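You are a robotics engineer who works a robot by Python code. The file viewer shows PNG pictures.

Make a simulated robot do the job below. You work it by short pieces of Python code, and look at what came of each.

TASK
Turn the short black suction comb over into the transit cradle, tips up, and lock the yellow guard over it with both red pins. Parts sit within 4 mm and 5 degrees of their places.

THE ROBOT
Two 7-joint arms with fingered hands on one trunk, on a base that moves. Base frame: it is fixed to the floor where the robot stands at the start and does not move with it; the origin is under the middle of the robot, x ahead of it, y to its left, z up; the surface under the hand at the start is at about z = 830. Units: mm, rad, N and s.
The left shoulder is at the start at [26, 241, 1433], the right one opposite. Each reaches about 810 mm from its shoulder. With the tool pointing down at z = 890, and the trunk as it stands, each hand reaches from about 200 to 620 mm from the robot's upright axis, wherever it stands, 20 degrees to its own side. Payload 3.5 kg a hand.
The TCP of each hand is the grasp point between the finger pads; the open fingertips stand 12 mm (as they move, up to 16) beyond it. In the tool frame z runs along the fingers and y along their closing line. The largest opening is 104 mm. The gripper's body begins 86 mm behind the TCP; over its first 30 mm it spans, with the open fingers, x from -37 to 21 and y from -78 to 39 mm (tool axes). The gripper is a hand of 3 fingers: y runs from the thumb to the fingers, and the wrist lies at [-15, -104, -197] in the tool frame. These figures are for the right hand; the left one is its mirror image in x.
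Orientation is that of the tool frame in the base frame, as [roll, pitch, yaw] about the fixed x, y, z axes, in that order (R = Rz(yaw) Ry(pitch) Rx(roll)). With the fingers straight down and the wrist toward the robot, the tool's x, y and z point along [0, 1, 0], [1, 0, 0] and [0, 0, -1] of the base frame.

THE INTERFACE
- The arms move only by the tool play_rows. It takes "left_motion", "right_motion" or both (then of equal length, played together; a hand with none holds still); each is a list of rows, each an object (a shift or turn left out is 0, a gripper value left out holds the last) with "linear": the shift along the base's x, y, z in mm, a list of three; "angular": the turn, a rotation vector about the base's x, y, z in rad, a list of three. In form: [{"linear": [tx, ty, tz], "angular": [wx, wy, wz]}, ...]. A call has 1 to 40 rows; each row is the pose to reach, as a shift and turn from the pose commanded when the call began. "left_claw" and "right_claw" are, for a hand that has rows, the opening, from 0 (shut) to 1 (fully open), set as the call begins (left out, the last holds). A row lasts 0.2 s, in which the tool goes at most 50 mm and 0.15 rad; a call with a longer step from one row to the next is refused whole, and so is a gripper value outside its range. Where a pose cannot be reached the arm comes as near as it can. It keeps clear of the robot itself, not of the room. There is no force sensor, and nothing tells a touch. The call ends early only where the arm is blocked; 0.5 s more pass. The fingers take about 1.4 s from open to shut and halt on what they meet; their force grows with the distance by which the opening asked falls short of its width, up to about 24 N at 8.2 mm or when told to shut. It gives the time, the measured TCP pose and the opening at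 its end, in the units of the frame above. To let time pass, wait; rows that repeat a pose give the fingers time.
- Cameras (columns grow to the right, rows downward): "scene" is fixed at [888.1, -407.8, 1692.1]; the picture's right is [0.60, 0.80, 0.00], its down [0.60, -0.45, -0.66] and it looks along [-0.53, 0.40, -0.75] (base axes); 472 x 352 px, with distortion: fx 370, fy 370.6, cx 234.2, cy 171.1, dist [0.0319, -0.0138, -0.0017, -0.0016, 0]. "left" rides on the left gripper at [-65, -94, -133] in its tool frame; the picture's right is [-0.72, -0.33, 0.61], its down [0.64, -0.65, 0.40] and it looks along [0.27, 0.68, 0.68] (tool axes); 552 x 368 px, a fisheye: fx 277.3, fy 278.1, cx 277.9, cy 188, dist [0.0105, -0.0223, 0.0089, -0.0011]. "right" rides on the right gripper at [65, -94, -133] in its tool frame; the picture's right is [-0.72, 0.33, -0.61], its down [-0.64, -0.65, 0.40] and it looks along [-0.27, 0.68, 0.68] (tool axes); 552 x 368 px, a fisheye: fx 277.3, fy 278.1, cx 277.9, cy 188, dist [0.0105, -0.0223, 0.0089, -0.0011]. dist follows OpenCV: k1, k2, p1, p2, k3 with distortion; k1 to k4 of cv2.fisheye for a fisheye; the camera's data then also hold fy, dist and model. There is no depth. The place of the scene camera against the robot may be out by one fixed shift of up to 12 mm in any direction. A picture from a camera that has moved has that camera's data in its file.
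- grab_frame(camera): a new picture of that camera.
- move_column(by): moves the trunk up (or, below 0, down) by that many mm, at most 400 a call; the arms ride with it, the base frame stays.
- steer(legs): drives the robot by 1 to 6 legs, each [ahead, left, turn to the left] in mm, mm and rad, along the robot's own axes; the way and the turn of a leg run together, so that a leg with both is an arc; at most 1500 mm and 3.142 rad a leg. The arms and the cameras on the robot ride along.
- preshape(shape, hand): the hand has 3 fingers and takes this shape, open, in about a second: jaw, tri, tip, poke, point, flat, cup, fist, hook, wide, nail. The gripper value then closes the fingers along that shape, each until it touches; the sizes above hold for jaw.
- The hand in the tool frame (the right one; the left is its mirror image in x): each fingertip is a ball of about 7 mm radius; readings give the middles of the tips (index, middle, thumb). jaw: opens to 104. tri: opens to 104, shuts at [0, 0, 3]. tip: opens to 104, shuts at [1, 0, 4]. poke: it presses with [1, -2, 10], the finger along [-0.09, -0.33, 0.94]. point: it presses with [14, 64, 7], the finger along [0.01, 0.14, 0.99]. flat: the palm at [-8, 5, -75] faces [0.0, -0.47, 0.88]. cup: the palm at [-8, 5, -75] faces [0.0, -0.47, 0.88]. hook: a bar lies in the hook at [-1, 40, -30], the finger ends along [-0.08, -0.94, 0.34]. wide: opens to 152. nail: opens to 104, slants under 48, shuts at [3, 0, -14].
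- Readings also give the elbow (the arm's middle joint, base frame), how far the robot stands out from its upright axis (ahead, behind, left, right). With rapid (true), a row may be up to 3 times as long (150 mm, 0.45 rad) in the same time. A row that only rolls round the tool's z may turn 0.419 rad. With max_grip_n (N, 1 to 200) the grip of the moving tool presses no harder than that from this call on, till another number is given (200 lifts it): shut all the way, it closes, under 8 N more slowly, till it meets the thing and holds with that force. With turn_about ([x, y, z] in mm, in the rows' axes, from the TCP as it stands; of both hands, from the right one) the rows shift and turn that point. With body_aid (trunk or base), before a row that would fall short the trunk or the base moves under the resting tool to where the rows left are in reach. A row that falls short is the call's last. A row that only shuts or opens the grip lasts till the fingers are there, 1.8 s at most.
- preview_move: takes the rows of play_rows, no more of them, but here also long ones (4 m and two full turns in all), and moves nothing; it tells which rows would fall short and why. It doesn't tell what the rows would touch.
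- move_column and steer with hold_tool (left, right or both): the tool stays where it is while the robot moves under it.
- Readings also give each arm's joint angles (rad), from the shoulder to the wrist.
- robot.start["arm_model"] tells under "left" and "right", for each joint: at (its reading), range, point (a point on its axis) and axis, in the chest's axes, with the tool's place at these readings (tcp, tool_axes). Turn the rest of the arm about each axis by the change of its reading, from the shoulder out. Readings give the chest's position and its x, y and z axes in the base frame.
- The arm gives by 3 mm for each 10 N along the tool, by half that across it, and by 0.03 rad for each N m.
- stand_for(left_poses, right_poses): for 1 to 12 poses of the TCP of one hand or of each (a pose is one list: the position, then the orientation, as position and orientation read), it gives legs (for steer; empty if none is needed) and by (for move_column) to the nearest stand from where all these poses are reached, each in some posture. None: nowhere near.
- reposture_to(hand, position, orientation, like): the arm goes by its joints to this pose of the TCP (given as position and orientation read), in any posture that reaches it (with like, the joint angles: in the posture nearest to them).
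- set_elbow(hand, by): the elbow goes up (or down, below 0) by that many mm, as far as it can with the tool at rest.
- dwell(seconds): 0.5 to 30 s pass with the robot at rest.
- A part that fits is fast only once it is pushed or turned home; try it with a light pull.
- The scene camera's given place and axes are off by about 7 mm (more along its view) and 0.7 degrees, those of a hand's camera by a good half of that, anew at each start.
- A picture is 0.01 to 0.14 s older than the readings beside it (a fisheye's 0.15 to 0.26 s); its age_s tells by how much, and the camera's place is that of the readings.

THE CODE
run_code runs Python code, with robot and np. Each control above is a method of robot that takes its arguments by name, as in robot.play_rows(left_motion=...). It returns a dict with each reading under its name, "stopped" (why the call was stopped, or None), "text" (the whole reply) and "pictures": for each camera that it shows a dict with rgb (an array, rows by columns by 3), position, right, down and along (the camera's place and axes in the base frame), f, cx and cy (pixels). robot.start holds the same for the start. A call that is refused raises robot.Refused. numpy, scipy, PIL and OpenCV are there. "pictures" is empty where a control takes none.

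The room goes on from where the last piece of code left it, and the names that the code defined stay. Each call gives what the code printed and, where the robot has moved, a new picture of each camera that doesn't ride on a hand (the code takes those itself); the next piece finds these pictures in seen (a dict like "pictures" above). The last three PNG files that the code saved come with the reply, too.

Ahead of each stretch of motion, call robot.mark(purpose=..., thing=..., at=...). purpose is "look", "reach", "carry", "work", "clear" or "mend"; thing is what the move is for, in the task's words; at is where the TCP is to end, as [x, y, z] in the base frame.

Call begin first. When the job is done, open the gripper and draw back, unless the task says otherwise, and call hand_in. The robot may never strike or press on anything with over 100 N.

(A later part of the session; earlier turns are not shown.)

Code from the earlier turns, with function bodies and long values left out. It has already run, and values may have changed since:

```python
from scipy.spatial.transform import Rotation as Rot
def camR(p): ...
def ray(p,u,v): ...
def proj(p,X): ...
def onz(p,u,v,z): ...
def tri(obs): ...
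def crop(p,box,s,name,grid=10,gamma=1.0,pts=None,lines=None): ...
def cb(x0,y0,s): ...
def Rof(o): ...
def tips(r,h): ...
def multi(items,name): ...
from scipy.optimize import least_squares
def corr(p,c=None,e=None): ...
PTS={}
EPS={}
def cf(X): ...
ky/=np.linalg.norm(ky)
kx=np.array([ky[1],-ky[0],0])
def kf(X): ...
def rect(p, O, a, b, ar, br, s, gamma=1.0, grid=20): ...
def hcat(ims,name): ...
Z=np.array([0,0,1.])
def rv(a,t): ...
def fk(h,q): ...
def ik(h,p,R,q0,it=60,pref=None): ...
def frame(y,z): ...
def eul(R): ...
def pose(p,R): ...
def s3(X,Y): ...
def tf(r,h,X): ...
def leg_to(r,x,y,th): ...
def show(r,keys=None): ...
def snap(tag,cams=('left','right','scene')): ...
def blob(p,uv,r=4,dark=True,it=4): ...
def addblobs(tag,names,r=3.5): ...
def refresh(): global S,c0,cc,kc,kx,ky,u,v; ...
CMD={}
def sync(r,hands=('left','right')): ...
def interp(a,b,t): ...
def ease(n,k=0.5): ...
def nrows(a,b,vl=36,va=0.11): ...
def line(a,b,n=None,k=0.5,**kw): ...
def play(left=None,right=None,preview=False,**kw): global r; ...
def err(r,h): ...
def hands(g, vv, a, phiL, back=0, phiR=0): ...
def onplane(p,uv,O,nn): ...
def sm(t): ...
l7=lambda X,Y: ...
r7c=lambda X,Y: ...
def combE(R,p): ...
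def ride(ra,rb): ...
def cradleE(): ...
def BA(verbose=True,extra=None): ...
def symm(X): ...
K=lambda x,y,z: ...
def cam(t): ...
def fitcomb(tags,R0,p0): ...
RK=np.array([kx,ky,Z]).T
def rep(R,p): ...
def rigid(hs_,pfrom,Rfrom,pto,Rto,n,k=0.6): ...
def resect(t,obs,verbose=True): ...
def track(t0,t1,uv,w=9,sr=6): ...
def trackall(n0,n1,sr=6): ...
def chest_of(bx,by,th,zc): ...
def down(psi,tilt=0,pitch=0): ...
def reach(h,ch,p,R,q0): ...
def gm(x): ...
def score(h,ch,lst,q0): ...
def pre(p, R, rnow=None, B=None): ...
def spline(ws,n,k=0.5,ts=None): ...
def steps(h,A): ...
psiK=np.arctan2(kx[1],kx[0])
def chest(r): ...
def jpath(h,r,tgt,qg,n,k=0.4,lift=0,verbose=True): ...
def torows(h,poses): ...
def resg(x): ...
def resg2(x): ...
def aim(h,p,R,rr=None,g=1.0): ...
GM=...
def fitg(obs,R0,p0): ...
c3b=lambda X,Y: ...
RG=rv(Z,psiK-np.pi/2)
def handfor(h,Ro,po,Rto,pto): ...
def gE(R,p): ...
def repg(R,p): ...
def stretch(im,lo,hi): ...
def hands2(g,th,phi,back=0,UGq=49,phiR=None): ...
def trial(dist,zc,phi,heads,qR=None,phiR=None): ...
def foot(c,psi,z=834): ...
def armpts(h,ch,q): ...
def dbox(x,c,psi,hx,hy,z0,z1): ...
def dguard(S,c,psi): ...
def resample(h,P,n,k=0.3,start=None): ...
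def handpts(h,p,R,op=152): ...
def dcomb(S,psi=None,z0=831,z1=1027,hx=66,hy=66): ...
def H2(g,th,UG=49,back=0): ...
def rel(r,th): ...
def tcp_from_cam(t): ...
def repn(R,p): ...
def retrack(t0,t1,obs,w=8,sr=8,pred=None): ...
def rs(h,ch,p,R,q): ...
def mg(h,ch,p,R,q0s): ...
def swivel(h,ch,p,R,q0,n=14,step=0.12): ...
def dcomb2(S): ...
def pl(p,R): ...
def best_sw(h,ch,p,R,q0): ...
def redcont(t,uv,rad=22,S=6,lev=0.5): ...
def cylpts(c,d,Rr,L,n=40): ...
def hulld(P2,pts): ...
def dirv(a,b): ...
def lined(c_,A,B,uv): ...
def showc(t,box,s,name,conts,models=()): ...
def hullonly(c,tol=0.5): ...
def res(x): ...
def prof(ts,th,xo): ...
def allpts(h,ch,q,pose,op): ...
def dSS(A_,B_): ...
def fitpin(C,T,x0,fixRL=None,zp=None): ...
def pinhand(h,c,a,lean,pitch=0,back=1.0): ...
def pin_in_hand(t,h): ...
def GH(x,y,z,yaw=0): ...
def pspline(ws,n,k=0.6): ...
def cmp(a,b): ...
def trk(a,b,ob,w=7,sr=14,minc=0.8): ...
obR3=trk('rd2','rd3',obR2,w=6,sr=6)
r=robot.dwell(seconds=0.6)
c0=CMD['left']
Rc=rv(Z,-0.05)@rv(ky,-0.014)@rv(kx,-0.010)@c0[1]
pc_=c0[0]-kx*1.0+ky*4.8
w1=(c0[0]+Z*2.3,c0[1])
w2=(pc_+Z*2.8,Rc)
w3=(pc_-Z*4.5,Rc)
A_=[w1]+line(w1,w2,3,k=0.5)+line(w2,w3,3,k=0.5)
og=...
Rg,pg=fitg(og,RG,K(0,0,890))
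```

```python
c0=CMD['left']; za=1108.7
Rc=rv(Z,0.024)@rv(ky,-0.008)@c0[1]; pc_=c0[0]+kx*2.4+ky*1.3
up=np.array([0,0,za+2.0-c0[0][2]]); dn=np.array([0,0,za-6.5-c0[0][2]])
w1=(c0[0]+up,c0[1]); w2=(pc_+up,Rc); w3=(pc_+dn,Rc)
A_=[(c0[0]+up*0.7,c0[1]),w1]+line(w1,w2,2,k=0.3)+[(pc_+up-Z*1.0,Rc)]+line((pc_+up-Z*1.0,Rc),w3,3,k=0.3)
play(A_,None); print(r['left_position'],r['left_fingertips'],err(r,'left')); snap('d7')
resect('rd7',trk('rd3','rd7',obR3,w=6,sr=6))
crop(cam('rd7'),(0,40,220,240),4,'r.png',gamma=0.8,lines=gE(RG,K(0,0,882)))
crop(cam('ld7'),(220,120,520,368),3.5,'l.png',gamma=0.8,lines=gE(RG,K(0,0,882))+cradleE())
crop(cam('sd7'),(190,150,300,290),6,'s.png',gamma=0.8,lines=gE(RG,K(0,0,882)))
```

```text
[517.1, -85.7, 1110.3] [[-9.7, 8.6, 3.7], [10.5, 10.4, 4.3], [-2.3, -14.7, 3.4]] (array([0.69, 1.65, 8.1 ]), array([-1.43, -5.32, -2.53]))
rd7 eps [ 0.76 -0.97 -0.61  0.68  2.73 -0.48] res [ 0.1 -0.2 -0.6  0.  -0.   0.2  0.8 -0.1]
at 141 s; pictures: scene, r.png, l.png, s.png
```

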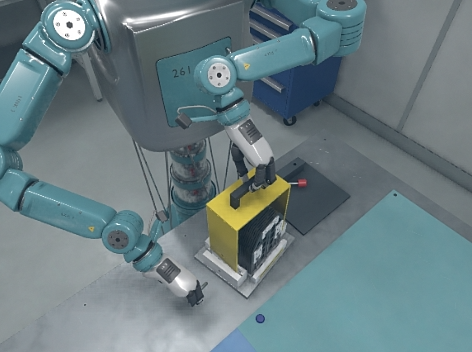

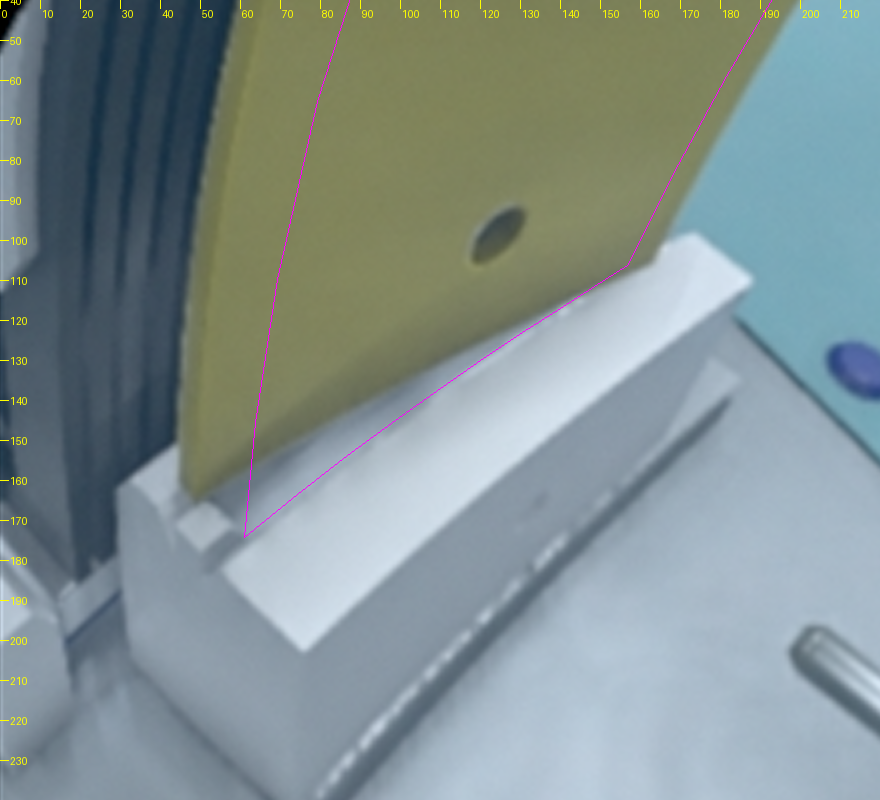

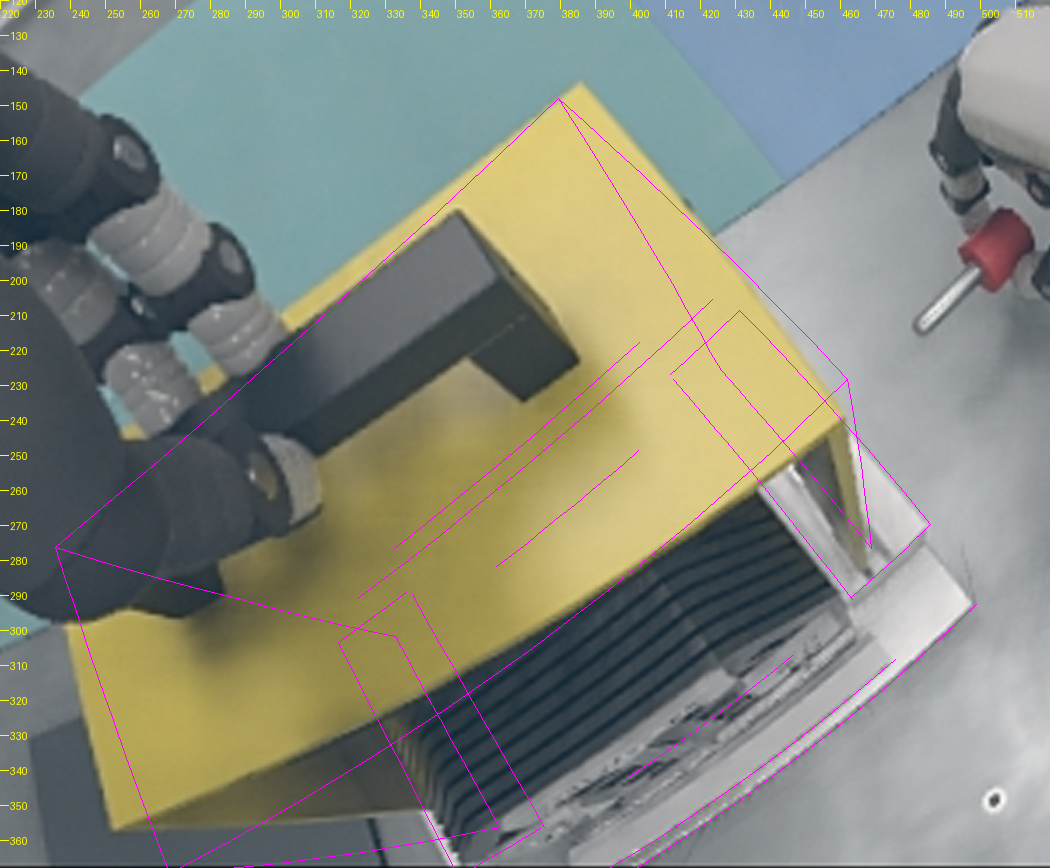

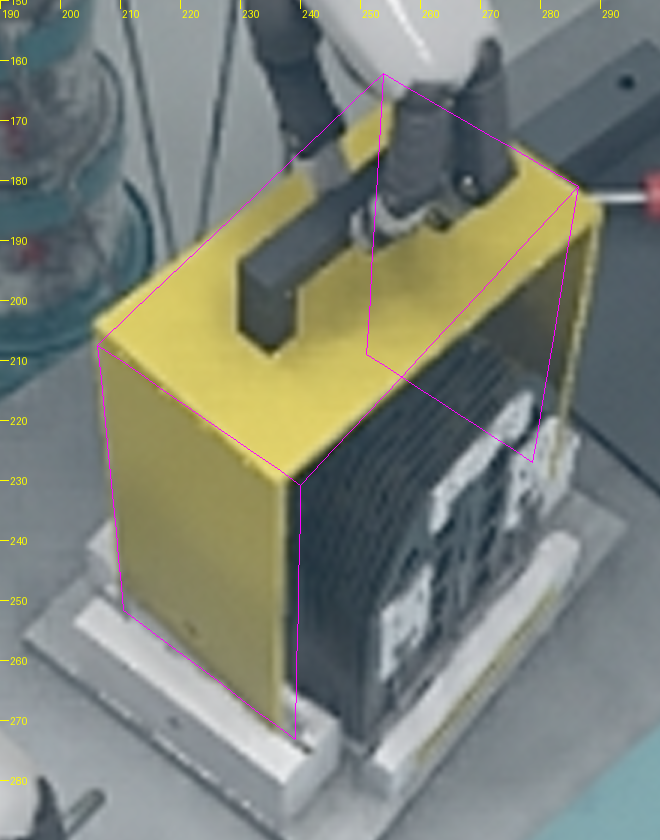

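```python
resect('ld7',trk('ld5','ld7',{'pl_nR':(493,293.3),'screw2':(498,348),'Ro_n':(480.5,271)},w=5,sr=9))
og={'ld7':{'tC':(386,143.2),'tD':(461.3,239),'tA':(252,357),'hC':(350.7,179.3),'hD':(362.7,197.5),'pD':(385.5,222.7),'fD':(468,284)},
 'rd7':{'fD':(49.5,165.7),'hoR':(124.5,98.5),'fC':(163.5,105.3)},
 'sd7':{'tD':(205.2,203.8),'tC':(237,229.8),'tB':(290.3,184.3)}}
Rg,pg=fitg(og,RG,K(0,0,890)); repg(Rg,pg)
for k in ('fA','fB','fC','fD'): print(k,kf(pg+Rg@np.array(GM[k])).round(1))
print('TCP',kf(np.array(r['left_position'])),'handle',kf(pg+Rg@[0,0,216.5]),'hand psi',np.degrees(np.arctan2(CMD['left'][1][1,1],CMD['left'][1][0,1])))
```

```text
ld7 eps [-0.17 -1.   -0.49  0.32  1.24 -1.49] res [ 0.3 -0.4  0.1  0.5 -0.4 -0.1]
res [-0.2  0.2 -0.2 -0.6  0.4 -0.4  0.1 -0.  -0.1  0.2  0.4  0.2 -0.1 -1.7 -0.4 -0.6  0.   0.1 -0.5  0.8  0.5 -1.1 -1.1 -0.7 -0.3 -0.7]
guard in cradle [  4.34  -0.72 889.56] rot mrad [   2.27   -3.27 -115.71]
fA [-30.5  85.2 889.6]
fB [ 57.9  74.9 889.9]
fC [ 39.3 -87.3 889.5]
fD [-49.5 -77.  889.2]
TCP [   6.9     4.21 1110.3 ] handle [   3.61   -1.17 1106.06] hand psi 11.218640910593333
at 141 s; pictures: none, as the robot has not moved
```

```python
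robot.mark(purpose="mend",thing="yellow guard (regrip the handle)",at=[float(x) for x in K(6,-1,1110).round()])
c0=CMD['left']; u=(np.array([c0[0][0],c0[0][1],1110.0]),c0[1])
play([interp(c0,u,0.7),u],None); print(err(r,'left'))
gL=(K(5.3,-1.5,1109.8),down(psiK-0.1157))
play([u]+line(u,gL,3,k=0.3),None,left_claw=0.18); print(err(r,'left'),r['left_fingertips'],r['left_grip_width']); snap('d8')
play([gL]*3,None,left_claw=9.3/152); print(err(r,'left'),r['left_fingertips'],r['left_grip_width']); snap('d9')
for t in ('d8','d9'):
    print(t,{k:np.round(np.array(v)-og['rd7'][k],1).tolist() for k,v in trk('rd7','r'+t,og['rd7'],w=7,sr=14).items()})
multi([(cam('ld8'),(220,120,480,368),3,dict(gamma=0.8)),(cam('ld9'),(220,120,480,368),3,dict(gamma=0.8))],'l.png')
```

```text
(array([ 0.69,  0.15, -1.4 ]), array([ 2.32,  1.53, -2.55]))
(array([ 1.74,  1.63, -0.7 ]), array([ 1.61, -4.42,  1.12])) [[-5.6, 20.1, 3.7], [10.6, 19.5, 4.0], [-0.4, -21.8, 3.5]] 27.5
(array([ 1.84,  1.63, -1.  ]), array([ 1.34, -2.43,  1.12])) [[-6.5, 12.0, 2.6], [11.2, 13.5, 4.3], [-0.2, -14.1, 1.5]] 13.7
d8 {'fD': [-0.8, 0.0], 'hoR': [-0.2, 0.7], 'fC': [0.1, 1.0]}
d9 {'fD': [0.3, 0.2], 'hoR': [3.3, -0.6], 'fC': [2.8, -1.0]}
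at 146 s; pictures: scene, l.png
```

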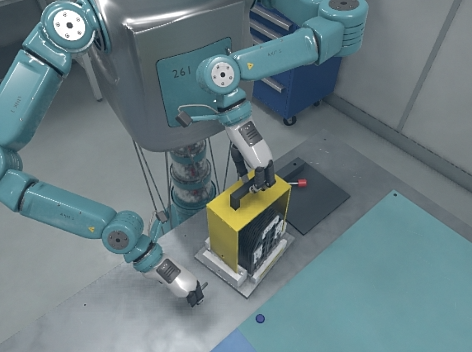

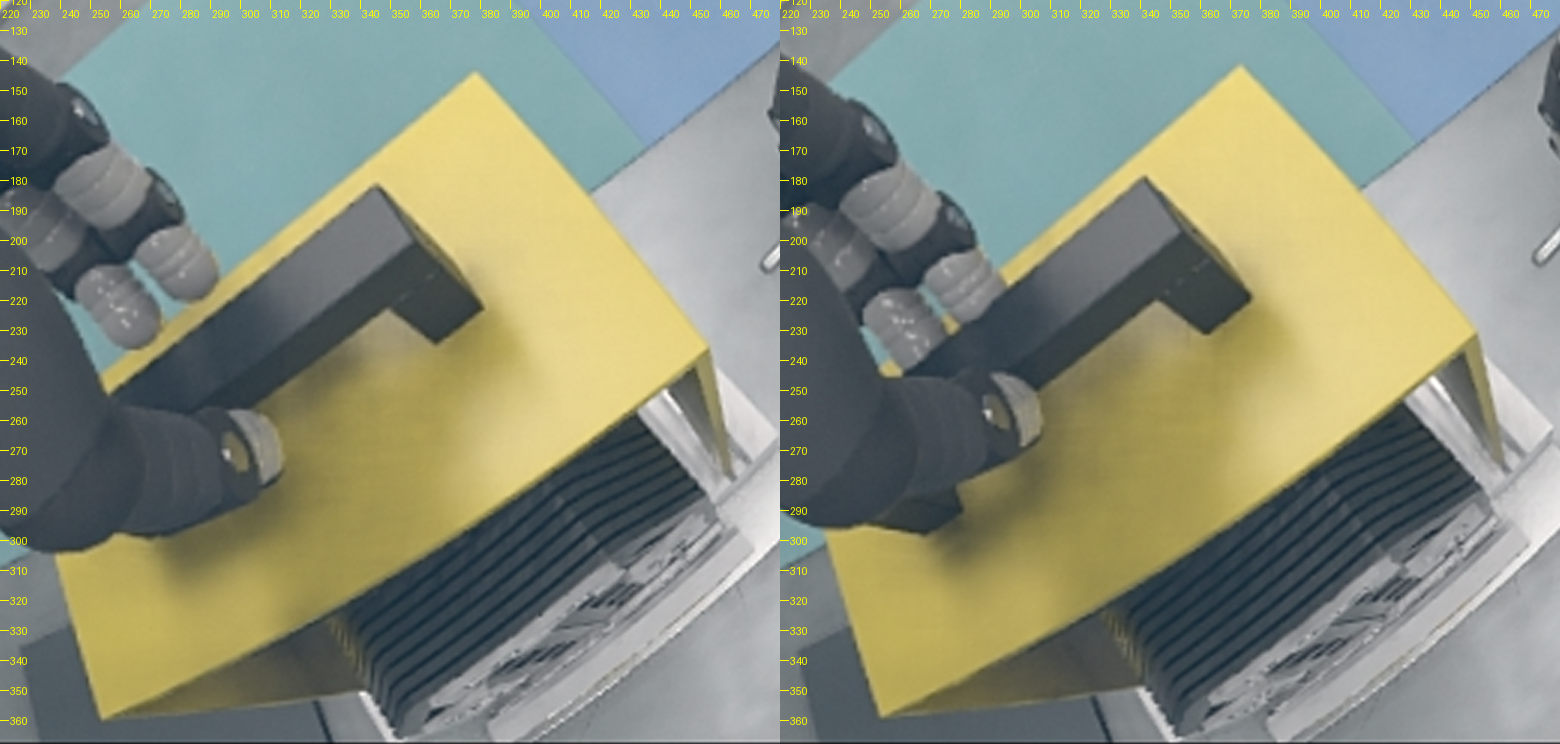

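```python
gl={'tC':(373.5,141.3),'tD':(452.3,230),'tA':(253.3,359.5),'hC':(341.7,178.5),'hD':(354,196.5),'pD':(377.7,219),'pA':(268,298.5)}
resect('rd9',trk('rd3','rd9',obR3,w=6,sr=6))
EPS['ld9']=EPS['ld7']
og={'ld9':gl,'rd9':trk('rd7','rd9',og['rd7'],w=7,sr=14),'sd9':trk('sd7','sd9',og['sd7'],w=4,sr=5)}
Rg,pg=fitg(og,RG,K(0,0,890)); repg(Rg,pg)
robot.mark(purpose="carry",thing="yellow guard",at=[float(x) for x in K(2,0,1067).round()])
yaw=Rot.from_matrix(Rg@RG.T).as_rotvec()[2]
c0=CMD['left']; u=(c0[0]+Z*4.5,c0[1])
t=handfor('left',rv(Z,yaw)@RG,pg,RG,K(0,0,pg[2]+4.5))
play([u]+line(u,t,5,k=0.9)+[t],None); print(err(r,'left'),r['left_fingertips'],r['left_grip_width']); snap('e0')
resect('re0',trk('rd3','re0',obR3,w=6,sr=6)); EPS['le0']=EPS['ld7']
print({k:np.round(np.array(v)-gl[k],1).tolist() for k,v in trk('ld9','le0',gl,w=6,sr=14).items()})
crop(cam('re0'),(0,40,220,240),5,'r.png',gamma=0.8,lines=gE(RG,K(0,0,893)))
crop(cam('le0'),(220,120,520,368),3.5,'l.png',gamma=0.8,lines=gE(RG,K(0,0,893))+cradleE())
crop(cam('se0'),(190,150,300,290),6,'s.png',gamma=0.8,lines=gE(RG,K(0,0,893)))
```

```text
rd9 eps [ 0.86 -0.32 -1.85  0.43  2.07 -1.12] res [ 0.  -0.3 -0.4  0.  -0.   0.3  0.6 -0.1]
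res [-0.1 -0.5  0.5  0.1  1.2 -0.7 -0.7  0.  -0.3 -0.5  0.2  0.2  1.7 -0.5  1.1 -1.3 -1.  -0.4 -0.9  1.1  0.8 -2.1 -0.9 -1.9 -0.3 -0.5]
guard in cradle [  5.18  -2.13 889.77] rot mrad [  -6.83   -5.22 -118.11]
(array([0.66, 1.97, 2.6 ]), array([-0.57, -1.79, -4.99])) [[-6.5, 12.0, 2.6], [11.2, 13.5, 4.3], [0.6, -14.9, 2.9]] 12.6
re0 eps [ 0.83 -0.37 -1.77  0.51  1.74 -1.51] res [ 0.1 -0.3 -0.5 -0.1 -0.   0.3  0.6 -0. ]
{'tC': [-0.5, 1.0], 'tD': [-0.2, -1.2], 'hC': [0.1, 0.1], 'hD': [0.0, -0.0], 'pD': [-0.0, 0.1], 'pA': [0.5, 1.1]}
at 148 s; pictures: scene, r.png, l.png, s.png
```

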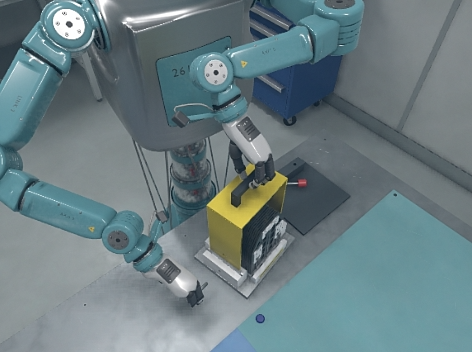

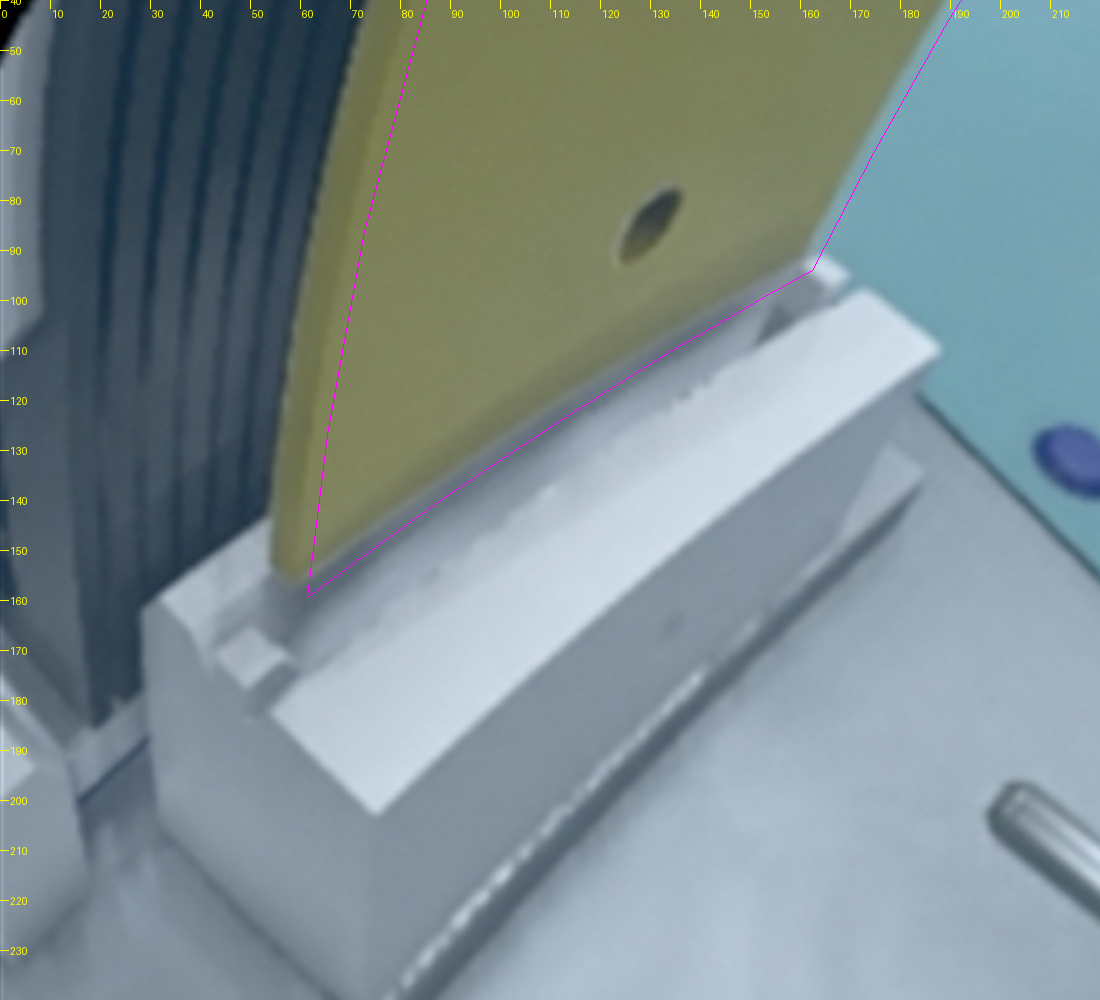

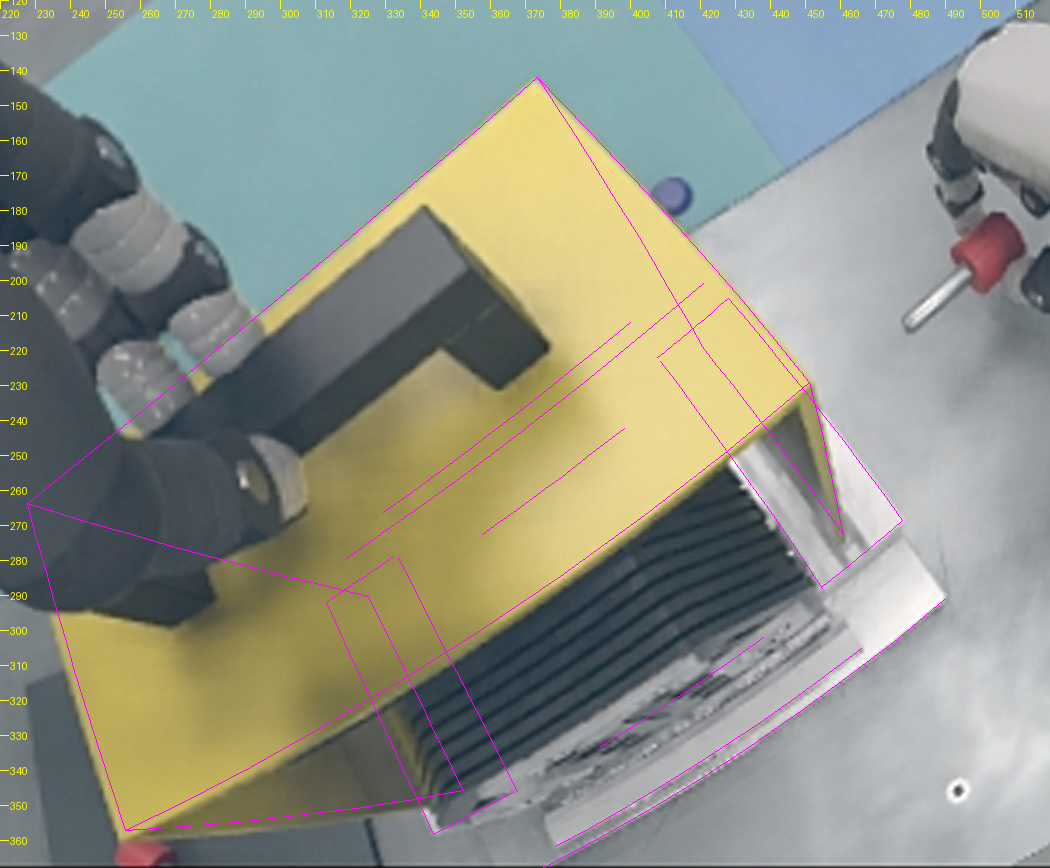

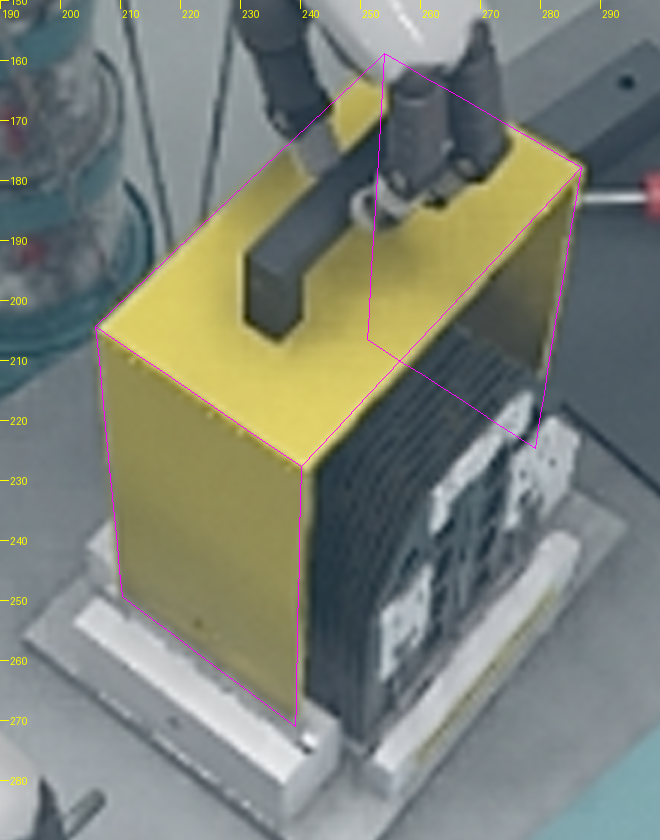

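```python
c0=CMD['left']; t1=(c0[0]-Z*13-ky*0.5,c0[1])
play(line(c0,t1,4,k=0.6),None); e1=err(r,'left'); print(r['left_position'],e1,r['left_fingertips']); snap('e1')
print({k:np.round(np.array(v)-gl[k],1).tolist() for k,v in trk('ld9','le1',gl,w=6,sr=14).items()})
resect('re1',trk('rd3','re1',obR3,w=6,sr=6))
crop(cam('re1'),(0,40,220,240),4,'r.png',gamma=0.8,lines=gE(RG,K(0,0,880)))
```

```text
[511.2, -89.8, 1103.5] (array([-0.26,  1.55,  2.2 ]), array([-0.57, -1.79, -4.99])) [[-6.5, 12.0, 2.6], [11.2, 13.5, 4.3], [0.6, -14.9, 2.9]]
{'tC': [-0.2, 0.1], 'tD': [0.1, -0.5], 'hC': [0.1, 0.5], 'hD': [0.0, 0.2], 'pD': [0.1, 0.1], 'pA': [0.2, 0.4]}
re1 eps [ 0.88 -0.38 -1.75  0.56  1.49 -1.35] res [ 0.1 -0.3 -0.4  0.1  0.   0.4  0.6 -0.1 -0.1 -0.1]
at 149 s; pictures: scene, r.png
```

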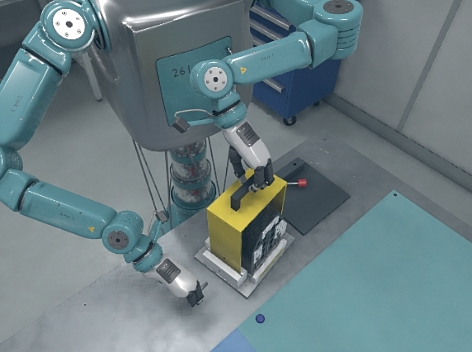

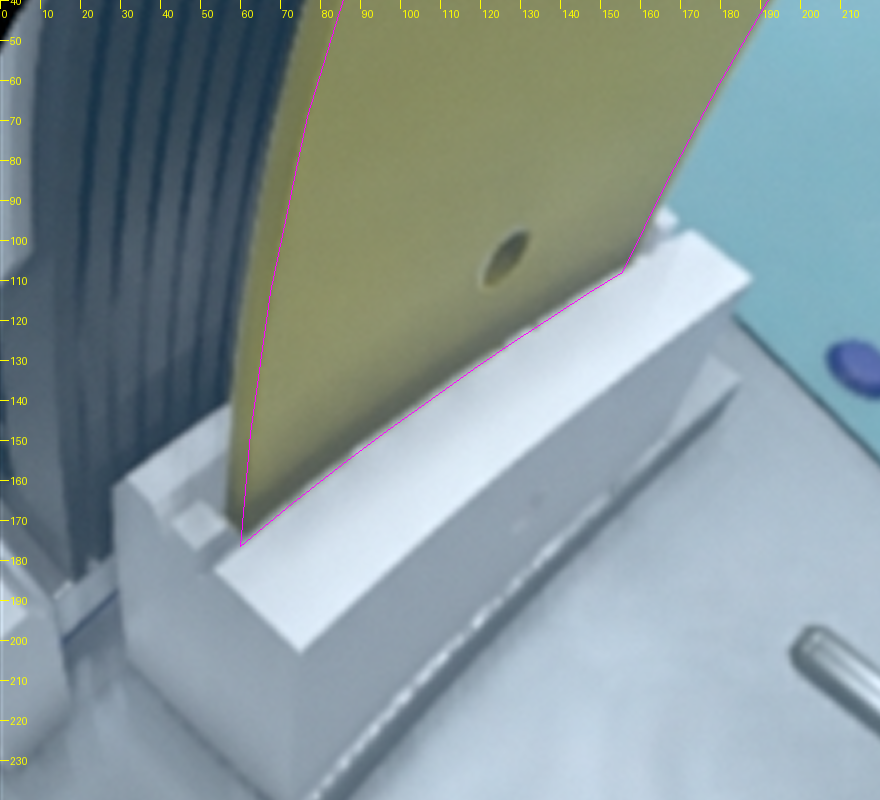

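```python
multi([(cam('le1'),(465,170,545,250),11,dict(gamma=0.8,grid=5)),(cam('se1'),(180,270,215,305),18,dict(gamma=0.8,grid=5))],'l.png')
multi([(cam('le1'),(420,160,540,368),5,dict(gamma=1.3,grid=10,pts=[PTS[k] for k in ('pl_nR','screw2','Ro_n','dot','wn_oR')]))],'l2.png')
crop(cam('re1'),(190,185,300,275),10,'r.png',gamma=0.8,grid=5)
```

```text
at 149 s; pictures: l.png, l2.png, r.png
```

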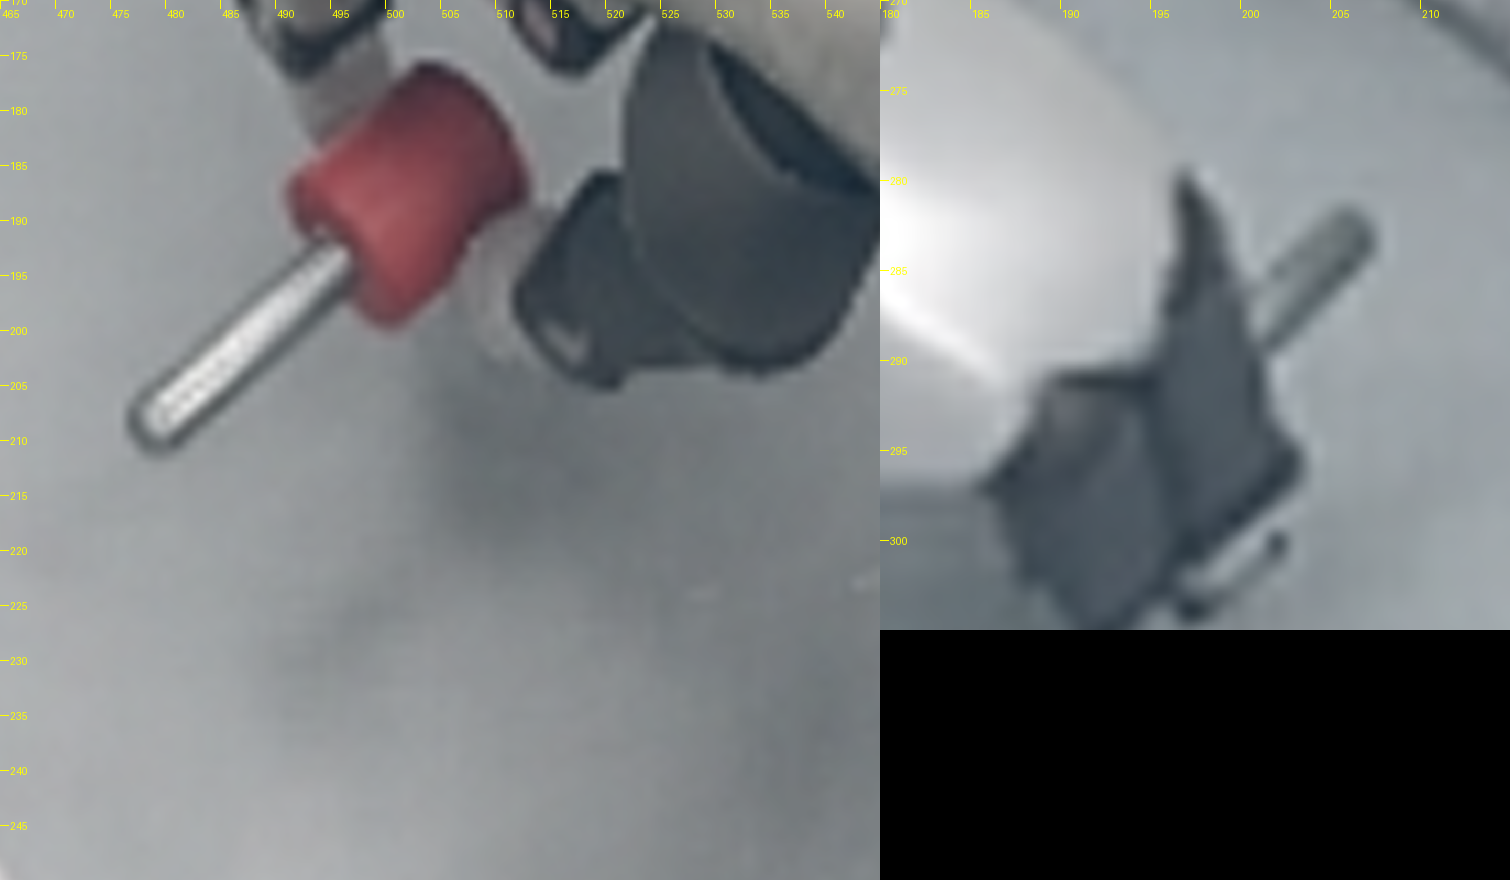

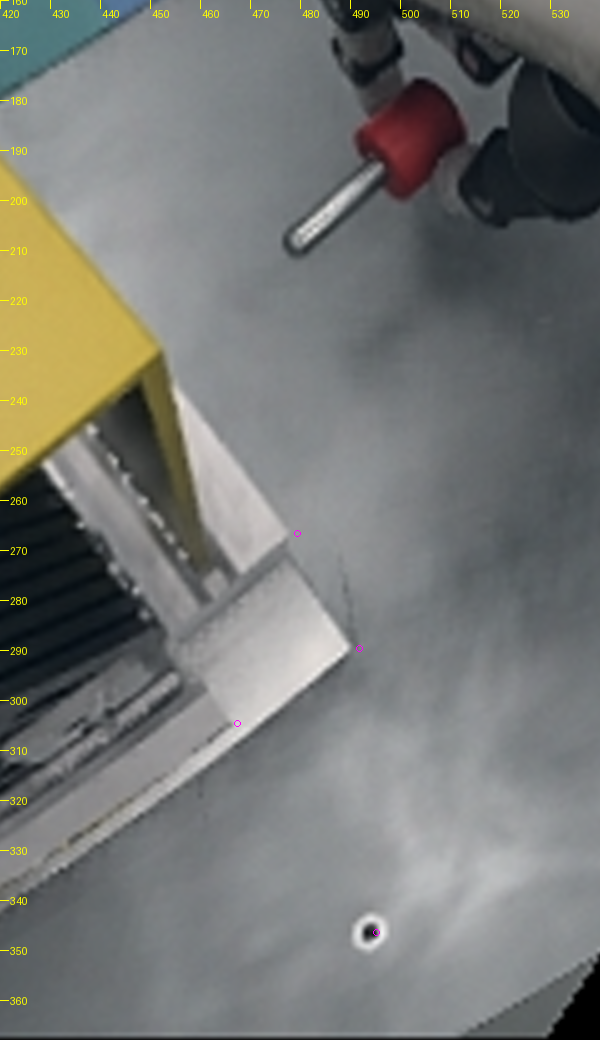

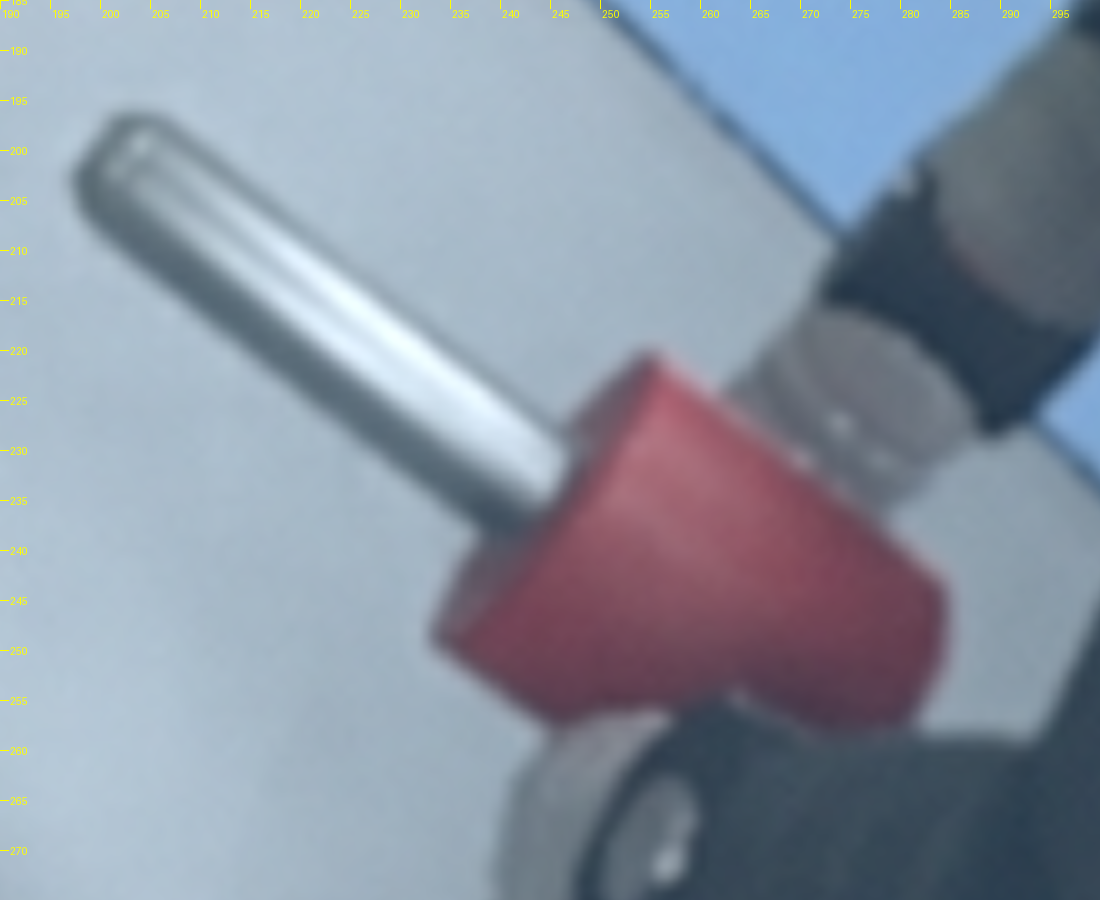

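```python
resect('le1',{'pl_nR':(490.3,289.7),'screw2':(494,346.4),'Ro_n':(478,267.3),'wn_oR':(466,304.8)})
def fitpin2(ob,x0,L=24,Ls=33.5,Rs=4.0,verbose=True,prior=None):
    # x: head centre (3), yaw, pitch ; ob[t]=dict(head=pts,shank=pts,tip=uv)
    def res(x):
        c=x[:3];d=dirv(x[3],x[4]);out=[]
        for t,o in ob.items():
            cm=cam(t)
            if 'head' in o:
                P=np.r_[cylpts(c+d*0.6,d,11,L-1.2),cylpts(c,d,9.8,L)]
                out.append((hulld(proj(cm,P),np.array(o['head']))-0.15)*o.get('w',0.6))
            if 'shank' in o: out.append(hulld(proj(cm,cylpts(c+d*(L/2+x[5]/2),d,x[6],x[5]+10)),np.array(o['shank'])))
            if 'tip' in o: out.append(proj(cm,c+d*(L/2+x[5]))[0]-o['tip'])
            if 'axis' in o: out.append([lined(cm,c,c+d*45,u) for u in o['axis']])
        out.append([(x[5]-Ls)/1.5*0.3,(x[6]-Rs)/0.3*0.3])
        if prior is not None: out.append(prior(c,d))
        return np.concatenate(out)
    s=least_squares(res,np.r_[x0[:5],Ls,Rs],loss='soft_l1',f_scale=0.4,x_scale=[1,1,1,.02,.02,1,.3]); x=s.x
    c=x[:3];d=dirv(x[3],x[4]); tip=c+d*(L/2+x[5])
    if verbose: print('head',kf(c).round(1),'tip',kf(tip).round(1),'dir',(d@RK).round(3),'Ls,Rs',x[5:].round(2),'rms',round(np.sqrt(np.mean(s.fun**2)),2))
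    return x,c,d,tip
RP=dict(head=[(254.8,219.9),(232.9,248.7),(270,231.3),(284,242.8),(285,248),(283.5,254),(240,254.8),(248,225.3),(236,241.5),(262,225.2)],w=1.0,
        shank=[(207,196.8),(225,211.2),(245,226.8),(199.8,208.7),(218,222.6),(237.5,237.8)],tip=(199.7,199.4))
hc_=hullonly(redcont('le1',(502,187),18,lev=0.5),0.4)
ob={'re1':RP,'le1':dict(head=hc_,w=0.3,shank=[(478,205.6),(492,192.6),(481.5,210.8),(496,197)],tip=(478.6,209)),'se1':dict(tip=(206.7,282.4),axis=[(201.3,287.7)])}
x0=np.r_[K(0,-192,882),psiK+np.pi/2,0]
xx,pc1,pd1,pt1=fitpin2(ob,x0)
fitpin2({k:ob[k] for k in ('re1','le1')},x0); fitpin2({k:ob[k] for k in ('re1',)},x0); fitpin2({k:ob[k] for k in ('re1','se1')},x0)
print(kf(np.array(r['right_position'])),[kf(x).round(1) for x in tips(r,'right')])
def pinmodel(c,d,Ls=33.5): return np.r_[cylpts(c,d,11,24),cylpts(c+d*(12+Ls/2),d,4,Ls,n=16)]
showc('re1',(190,185,300,275),8,'r.png',[RP['head'],RP['shank']],[pinmodel(pc1,pd1,xx[5])])
showc('le1',(465,170,525,220),12,'l.png',[hc_],[pinmodel(pc1,pd1,xx[5])])
```

```text
le1 eps [ 0.43 -0.49 -0.85 -0.    2.49 -0.19] res [ 0.3  0.2 -0.1  0.1 -0.  -0.3  0.   0. ]
head [  -0.7 -190.5  881.5] tip [   1.1 -145.6  881.8] dir [0.04 1.   0.01] Ls,Rs [32.88  3.92] rms 0.35
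head [  -0.9 -190.3  881.7] tip [   2.1 -145.7  880.7] dir [ 0.07  1.   -0.02] Ls,Rs [32.76  3.94] rms 0.35
head [   1.4 -191.3  879.4] tip [   3.8 -145.6  878.8] dir [ 0.05  1.   -0.01] Ls,Rs [33.76  4.01] rms 0.17
head [   0.4 -191.   880.4] tip [   1.  -145.5  881.9] dir [0.01 1.   0.03] Ls,Rs [33.56  3.94] rms 0.35
[  -0.81 -192.32  885.8 ] [array([  12.9, -191.6,  883.7]), array([ -12.8, -205.6,  942.7]), array([ -17.6, -191.2,  881.1])]
at 149 s; pictures: r.png, l.png
```

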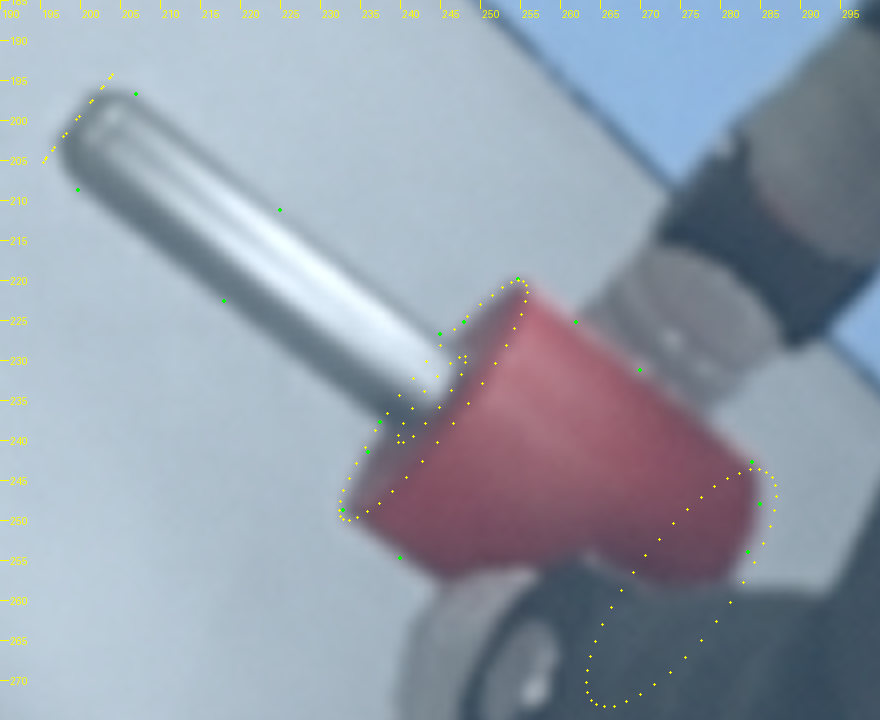

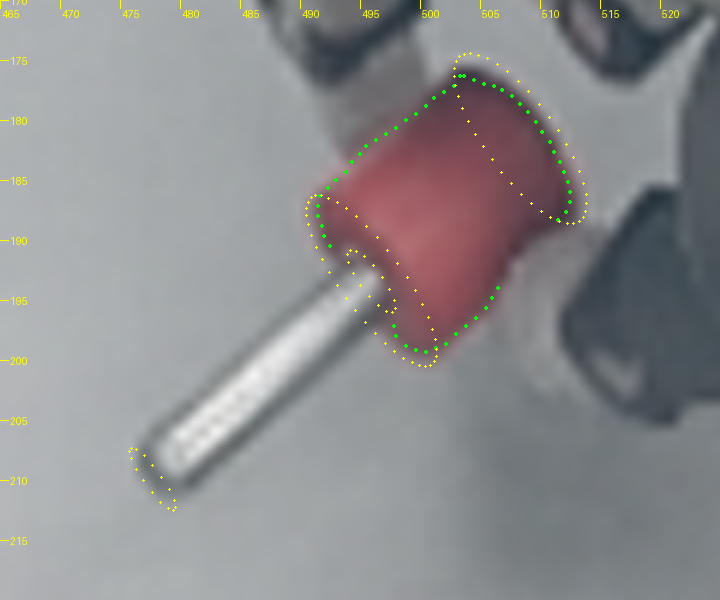

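```python
def align(d0,d1):
    a=np.cross(d0,d1); n=np.linalg.norm(a); return rv(a/n,np.arctan2(n,d0@d1)) if n>1e-9 else np.eye(3)
def pinmove(h,tip0,d0,tip1,d1):
    Q=align(d0,d1); return (tip1+Q@(CMD[h][0]-tip0),Q@CMD[h][1])
HZ=868.8
tR=pinmove('right',pt1,pd1,K(0,-107,HZ),ky)
c0=CMD['left']; t1=(c0[0]-Z*39.5,c0[1])
play(line(c0,t1,10,k=0.9),line(CMD['right'],tR,10,k=0.9)); show(r); print(err(r,'left'),err(r,'right'),r['left_fingertips'],r['right_fingertips']); snap('e2')
print({k:np.round(np.array(v)-gl[k],1).tolist() for k,v in trk('ld9','le2',gl,w=6,sr=14).items()})
print({i:track('re1','re2',uv,w=8) for i,uv in enumerate([(202,201),(254,222),(235,248)])})
crop(cam('re2'),(60,80,320,330),5,'r.png',gamma=0.8,pts=[PTS[k] for k in ('Ro_n','Ro_f','pl_nR','dot','holeRo','Rs_n')])
multi([(cam('le2'),(400,150,552,368),5,dict(gamma=1.0,grid=10,pts=[PTS[k] for k in ('pl_nR','screw2','Ro_n','dot','wn_oR')])),(cam('se2'),(185,235,255,300),11,dict(gamma=0.8,grid=5,pts=[PTS[k] for k in ('holeRo','Ro_n','Ro_f')]))],'l.png')
```

```text
stopped: None
  clock 151.8
  left_position [511.7, -91.0, 1066.9]
  left_orientation [3.137, 0.0, 1.822]
  left_grip_width 15.2
  left_joint angles [1.564, -0.042, -1.677, 1.682, 0.909, -1.765, 2.005]
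  left_elbow [435.9, 174.3, 1291.8]
  right_position [550.3, -237.3, 872.1]
  right_orientation [2.967, -0.082, 1.875]
  right_grip_width 13.4
  right_joint angles [0.648, 0.901, -1.189, 1.747, 0.356, -0.557, 0.881]
  right_elbow [228.1, -472.0, 1145.8]
  robot x, y, heading [89.2, -2.9, -0.059]
  chest position [107.3, -7.1, 1314.7]
(array([0.24, 0.35, 5.1 ]), array([ 1.15, -4.45, -1.99])) (array([ 0.02,  2.55, -0.2 ]), array([ 1.58,  0.9 , -2.77])) [[-6.5, 12.0, 2.6], [10.9, 11.8, 2.6], [-0.6, -13.6, 1.5]] [[0.4, 13.1, 4.5], [-8.4, -2.0, -59.0], [0.9, -17.4, 1.8]]
{'tC': [-0.3, 0.3], 'tA': [-0.7, 0.8], 'hC': [-0.5, 0.1], 'hD': [-0.4, 0.4], 'pD': [-0.5, 0.5], 'pA': [-0.4, 0.8]}
{0: ((np.float64(202.17435893416405), np.float64(200.98040621727705)), 0.8936392068862915), 1: ((np.float64(254.13637548685074), np.float64(221.98884631413966)), 0.9944187998771667), 2: ((np.float64(234.97195048443973), np.float64(247.9182807058096)), 0.9989768266677856)}
at 152 s; pictures: scene, r.png, l.png
```

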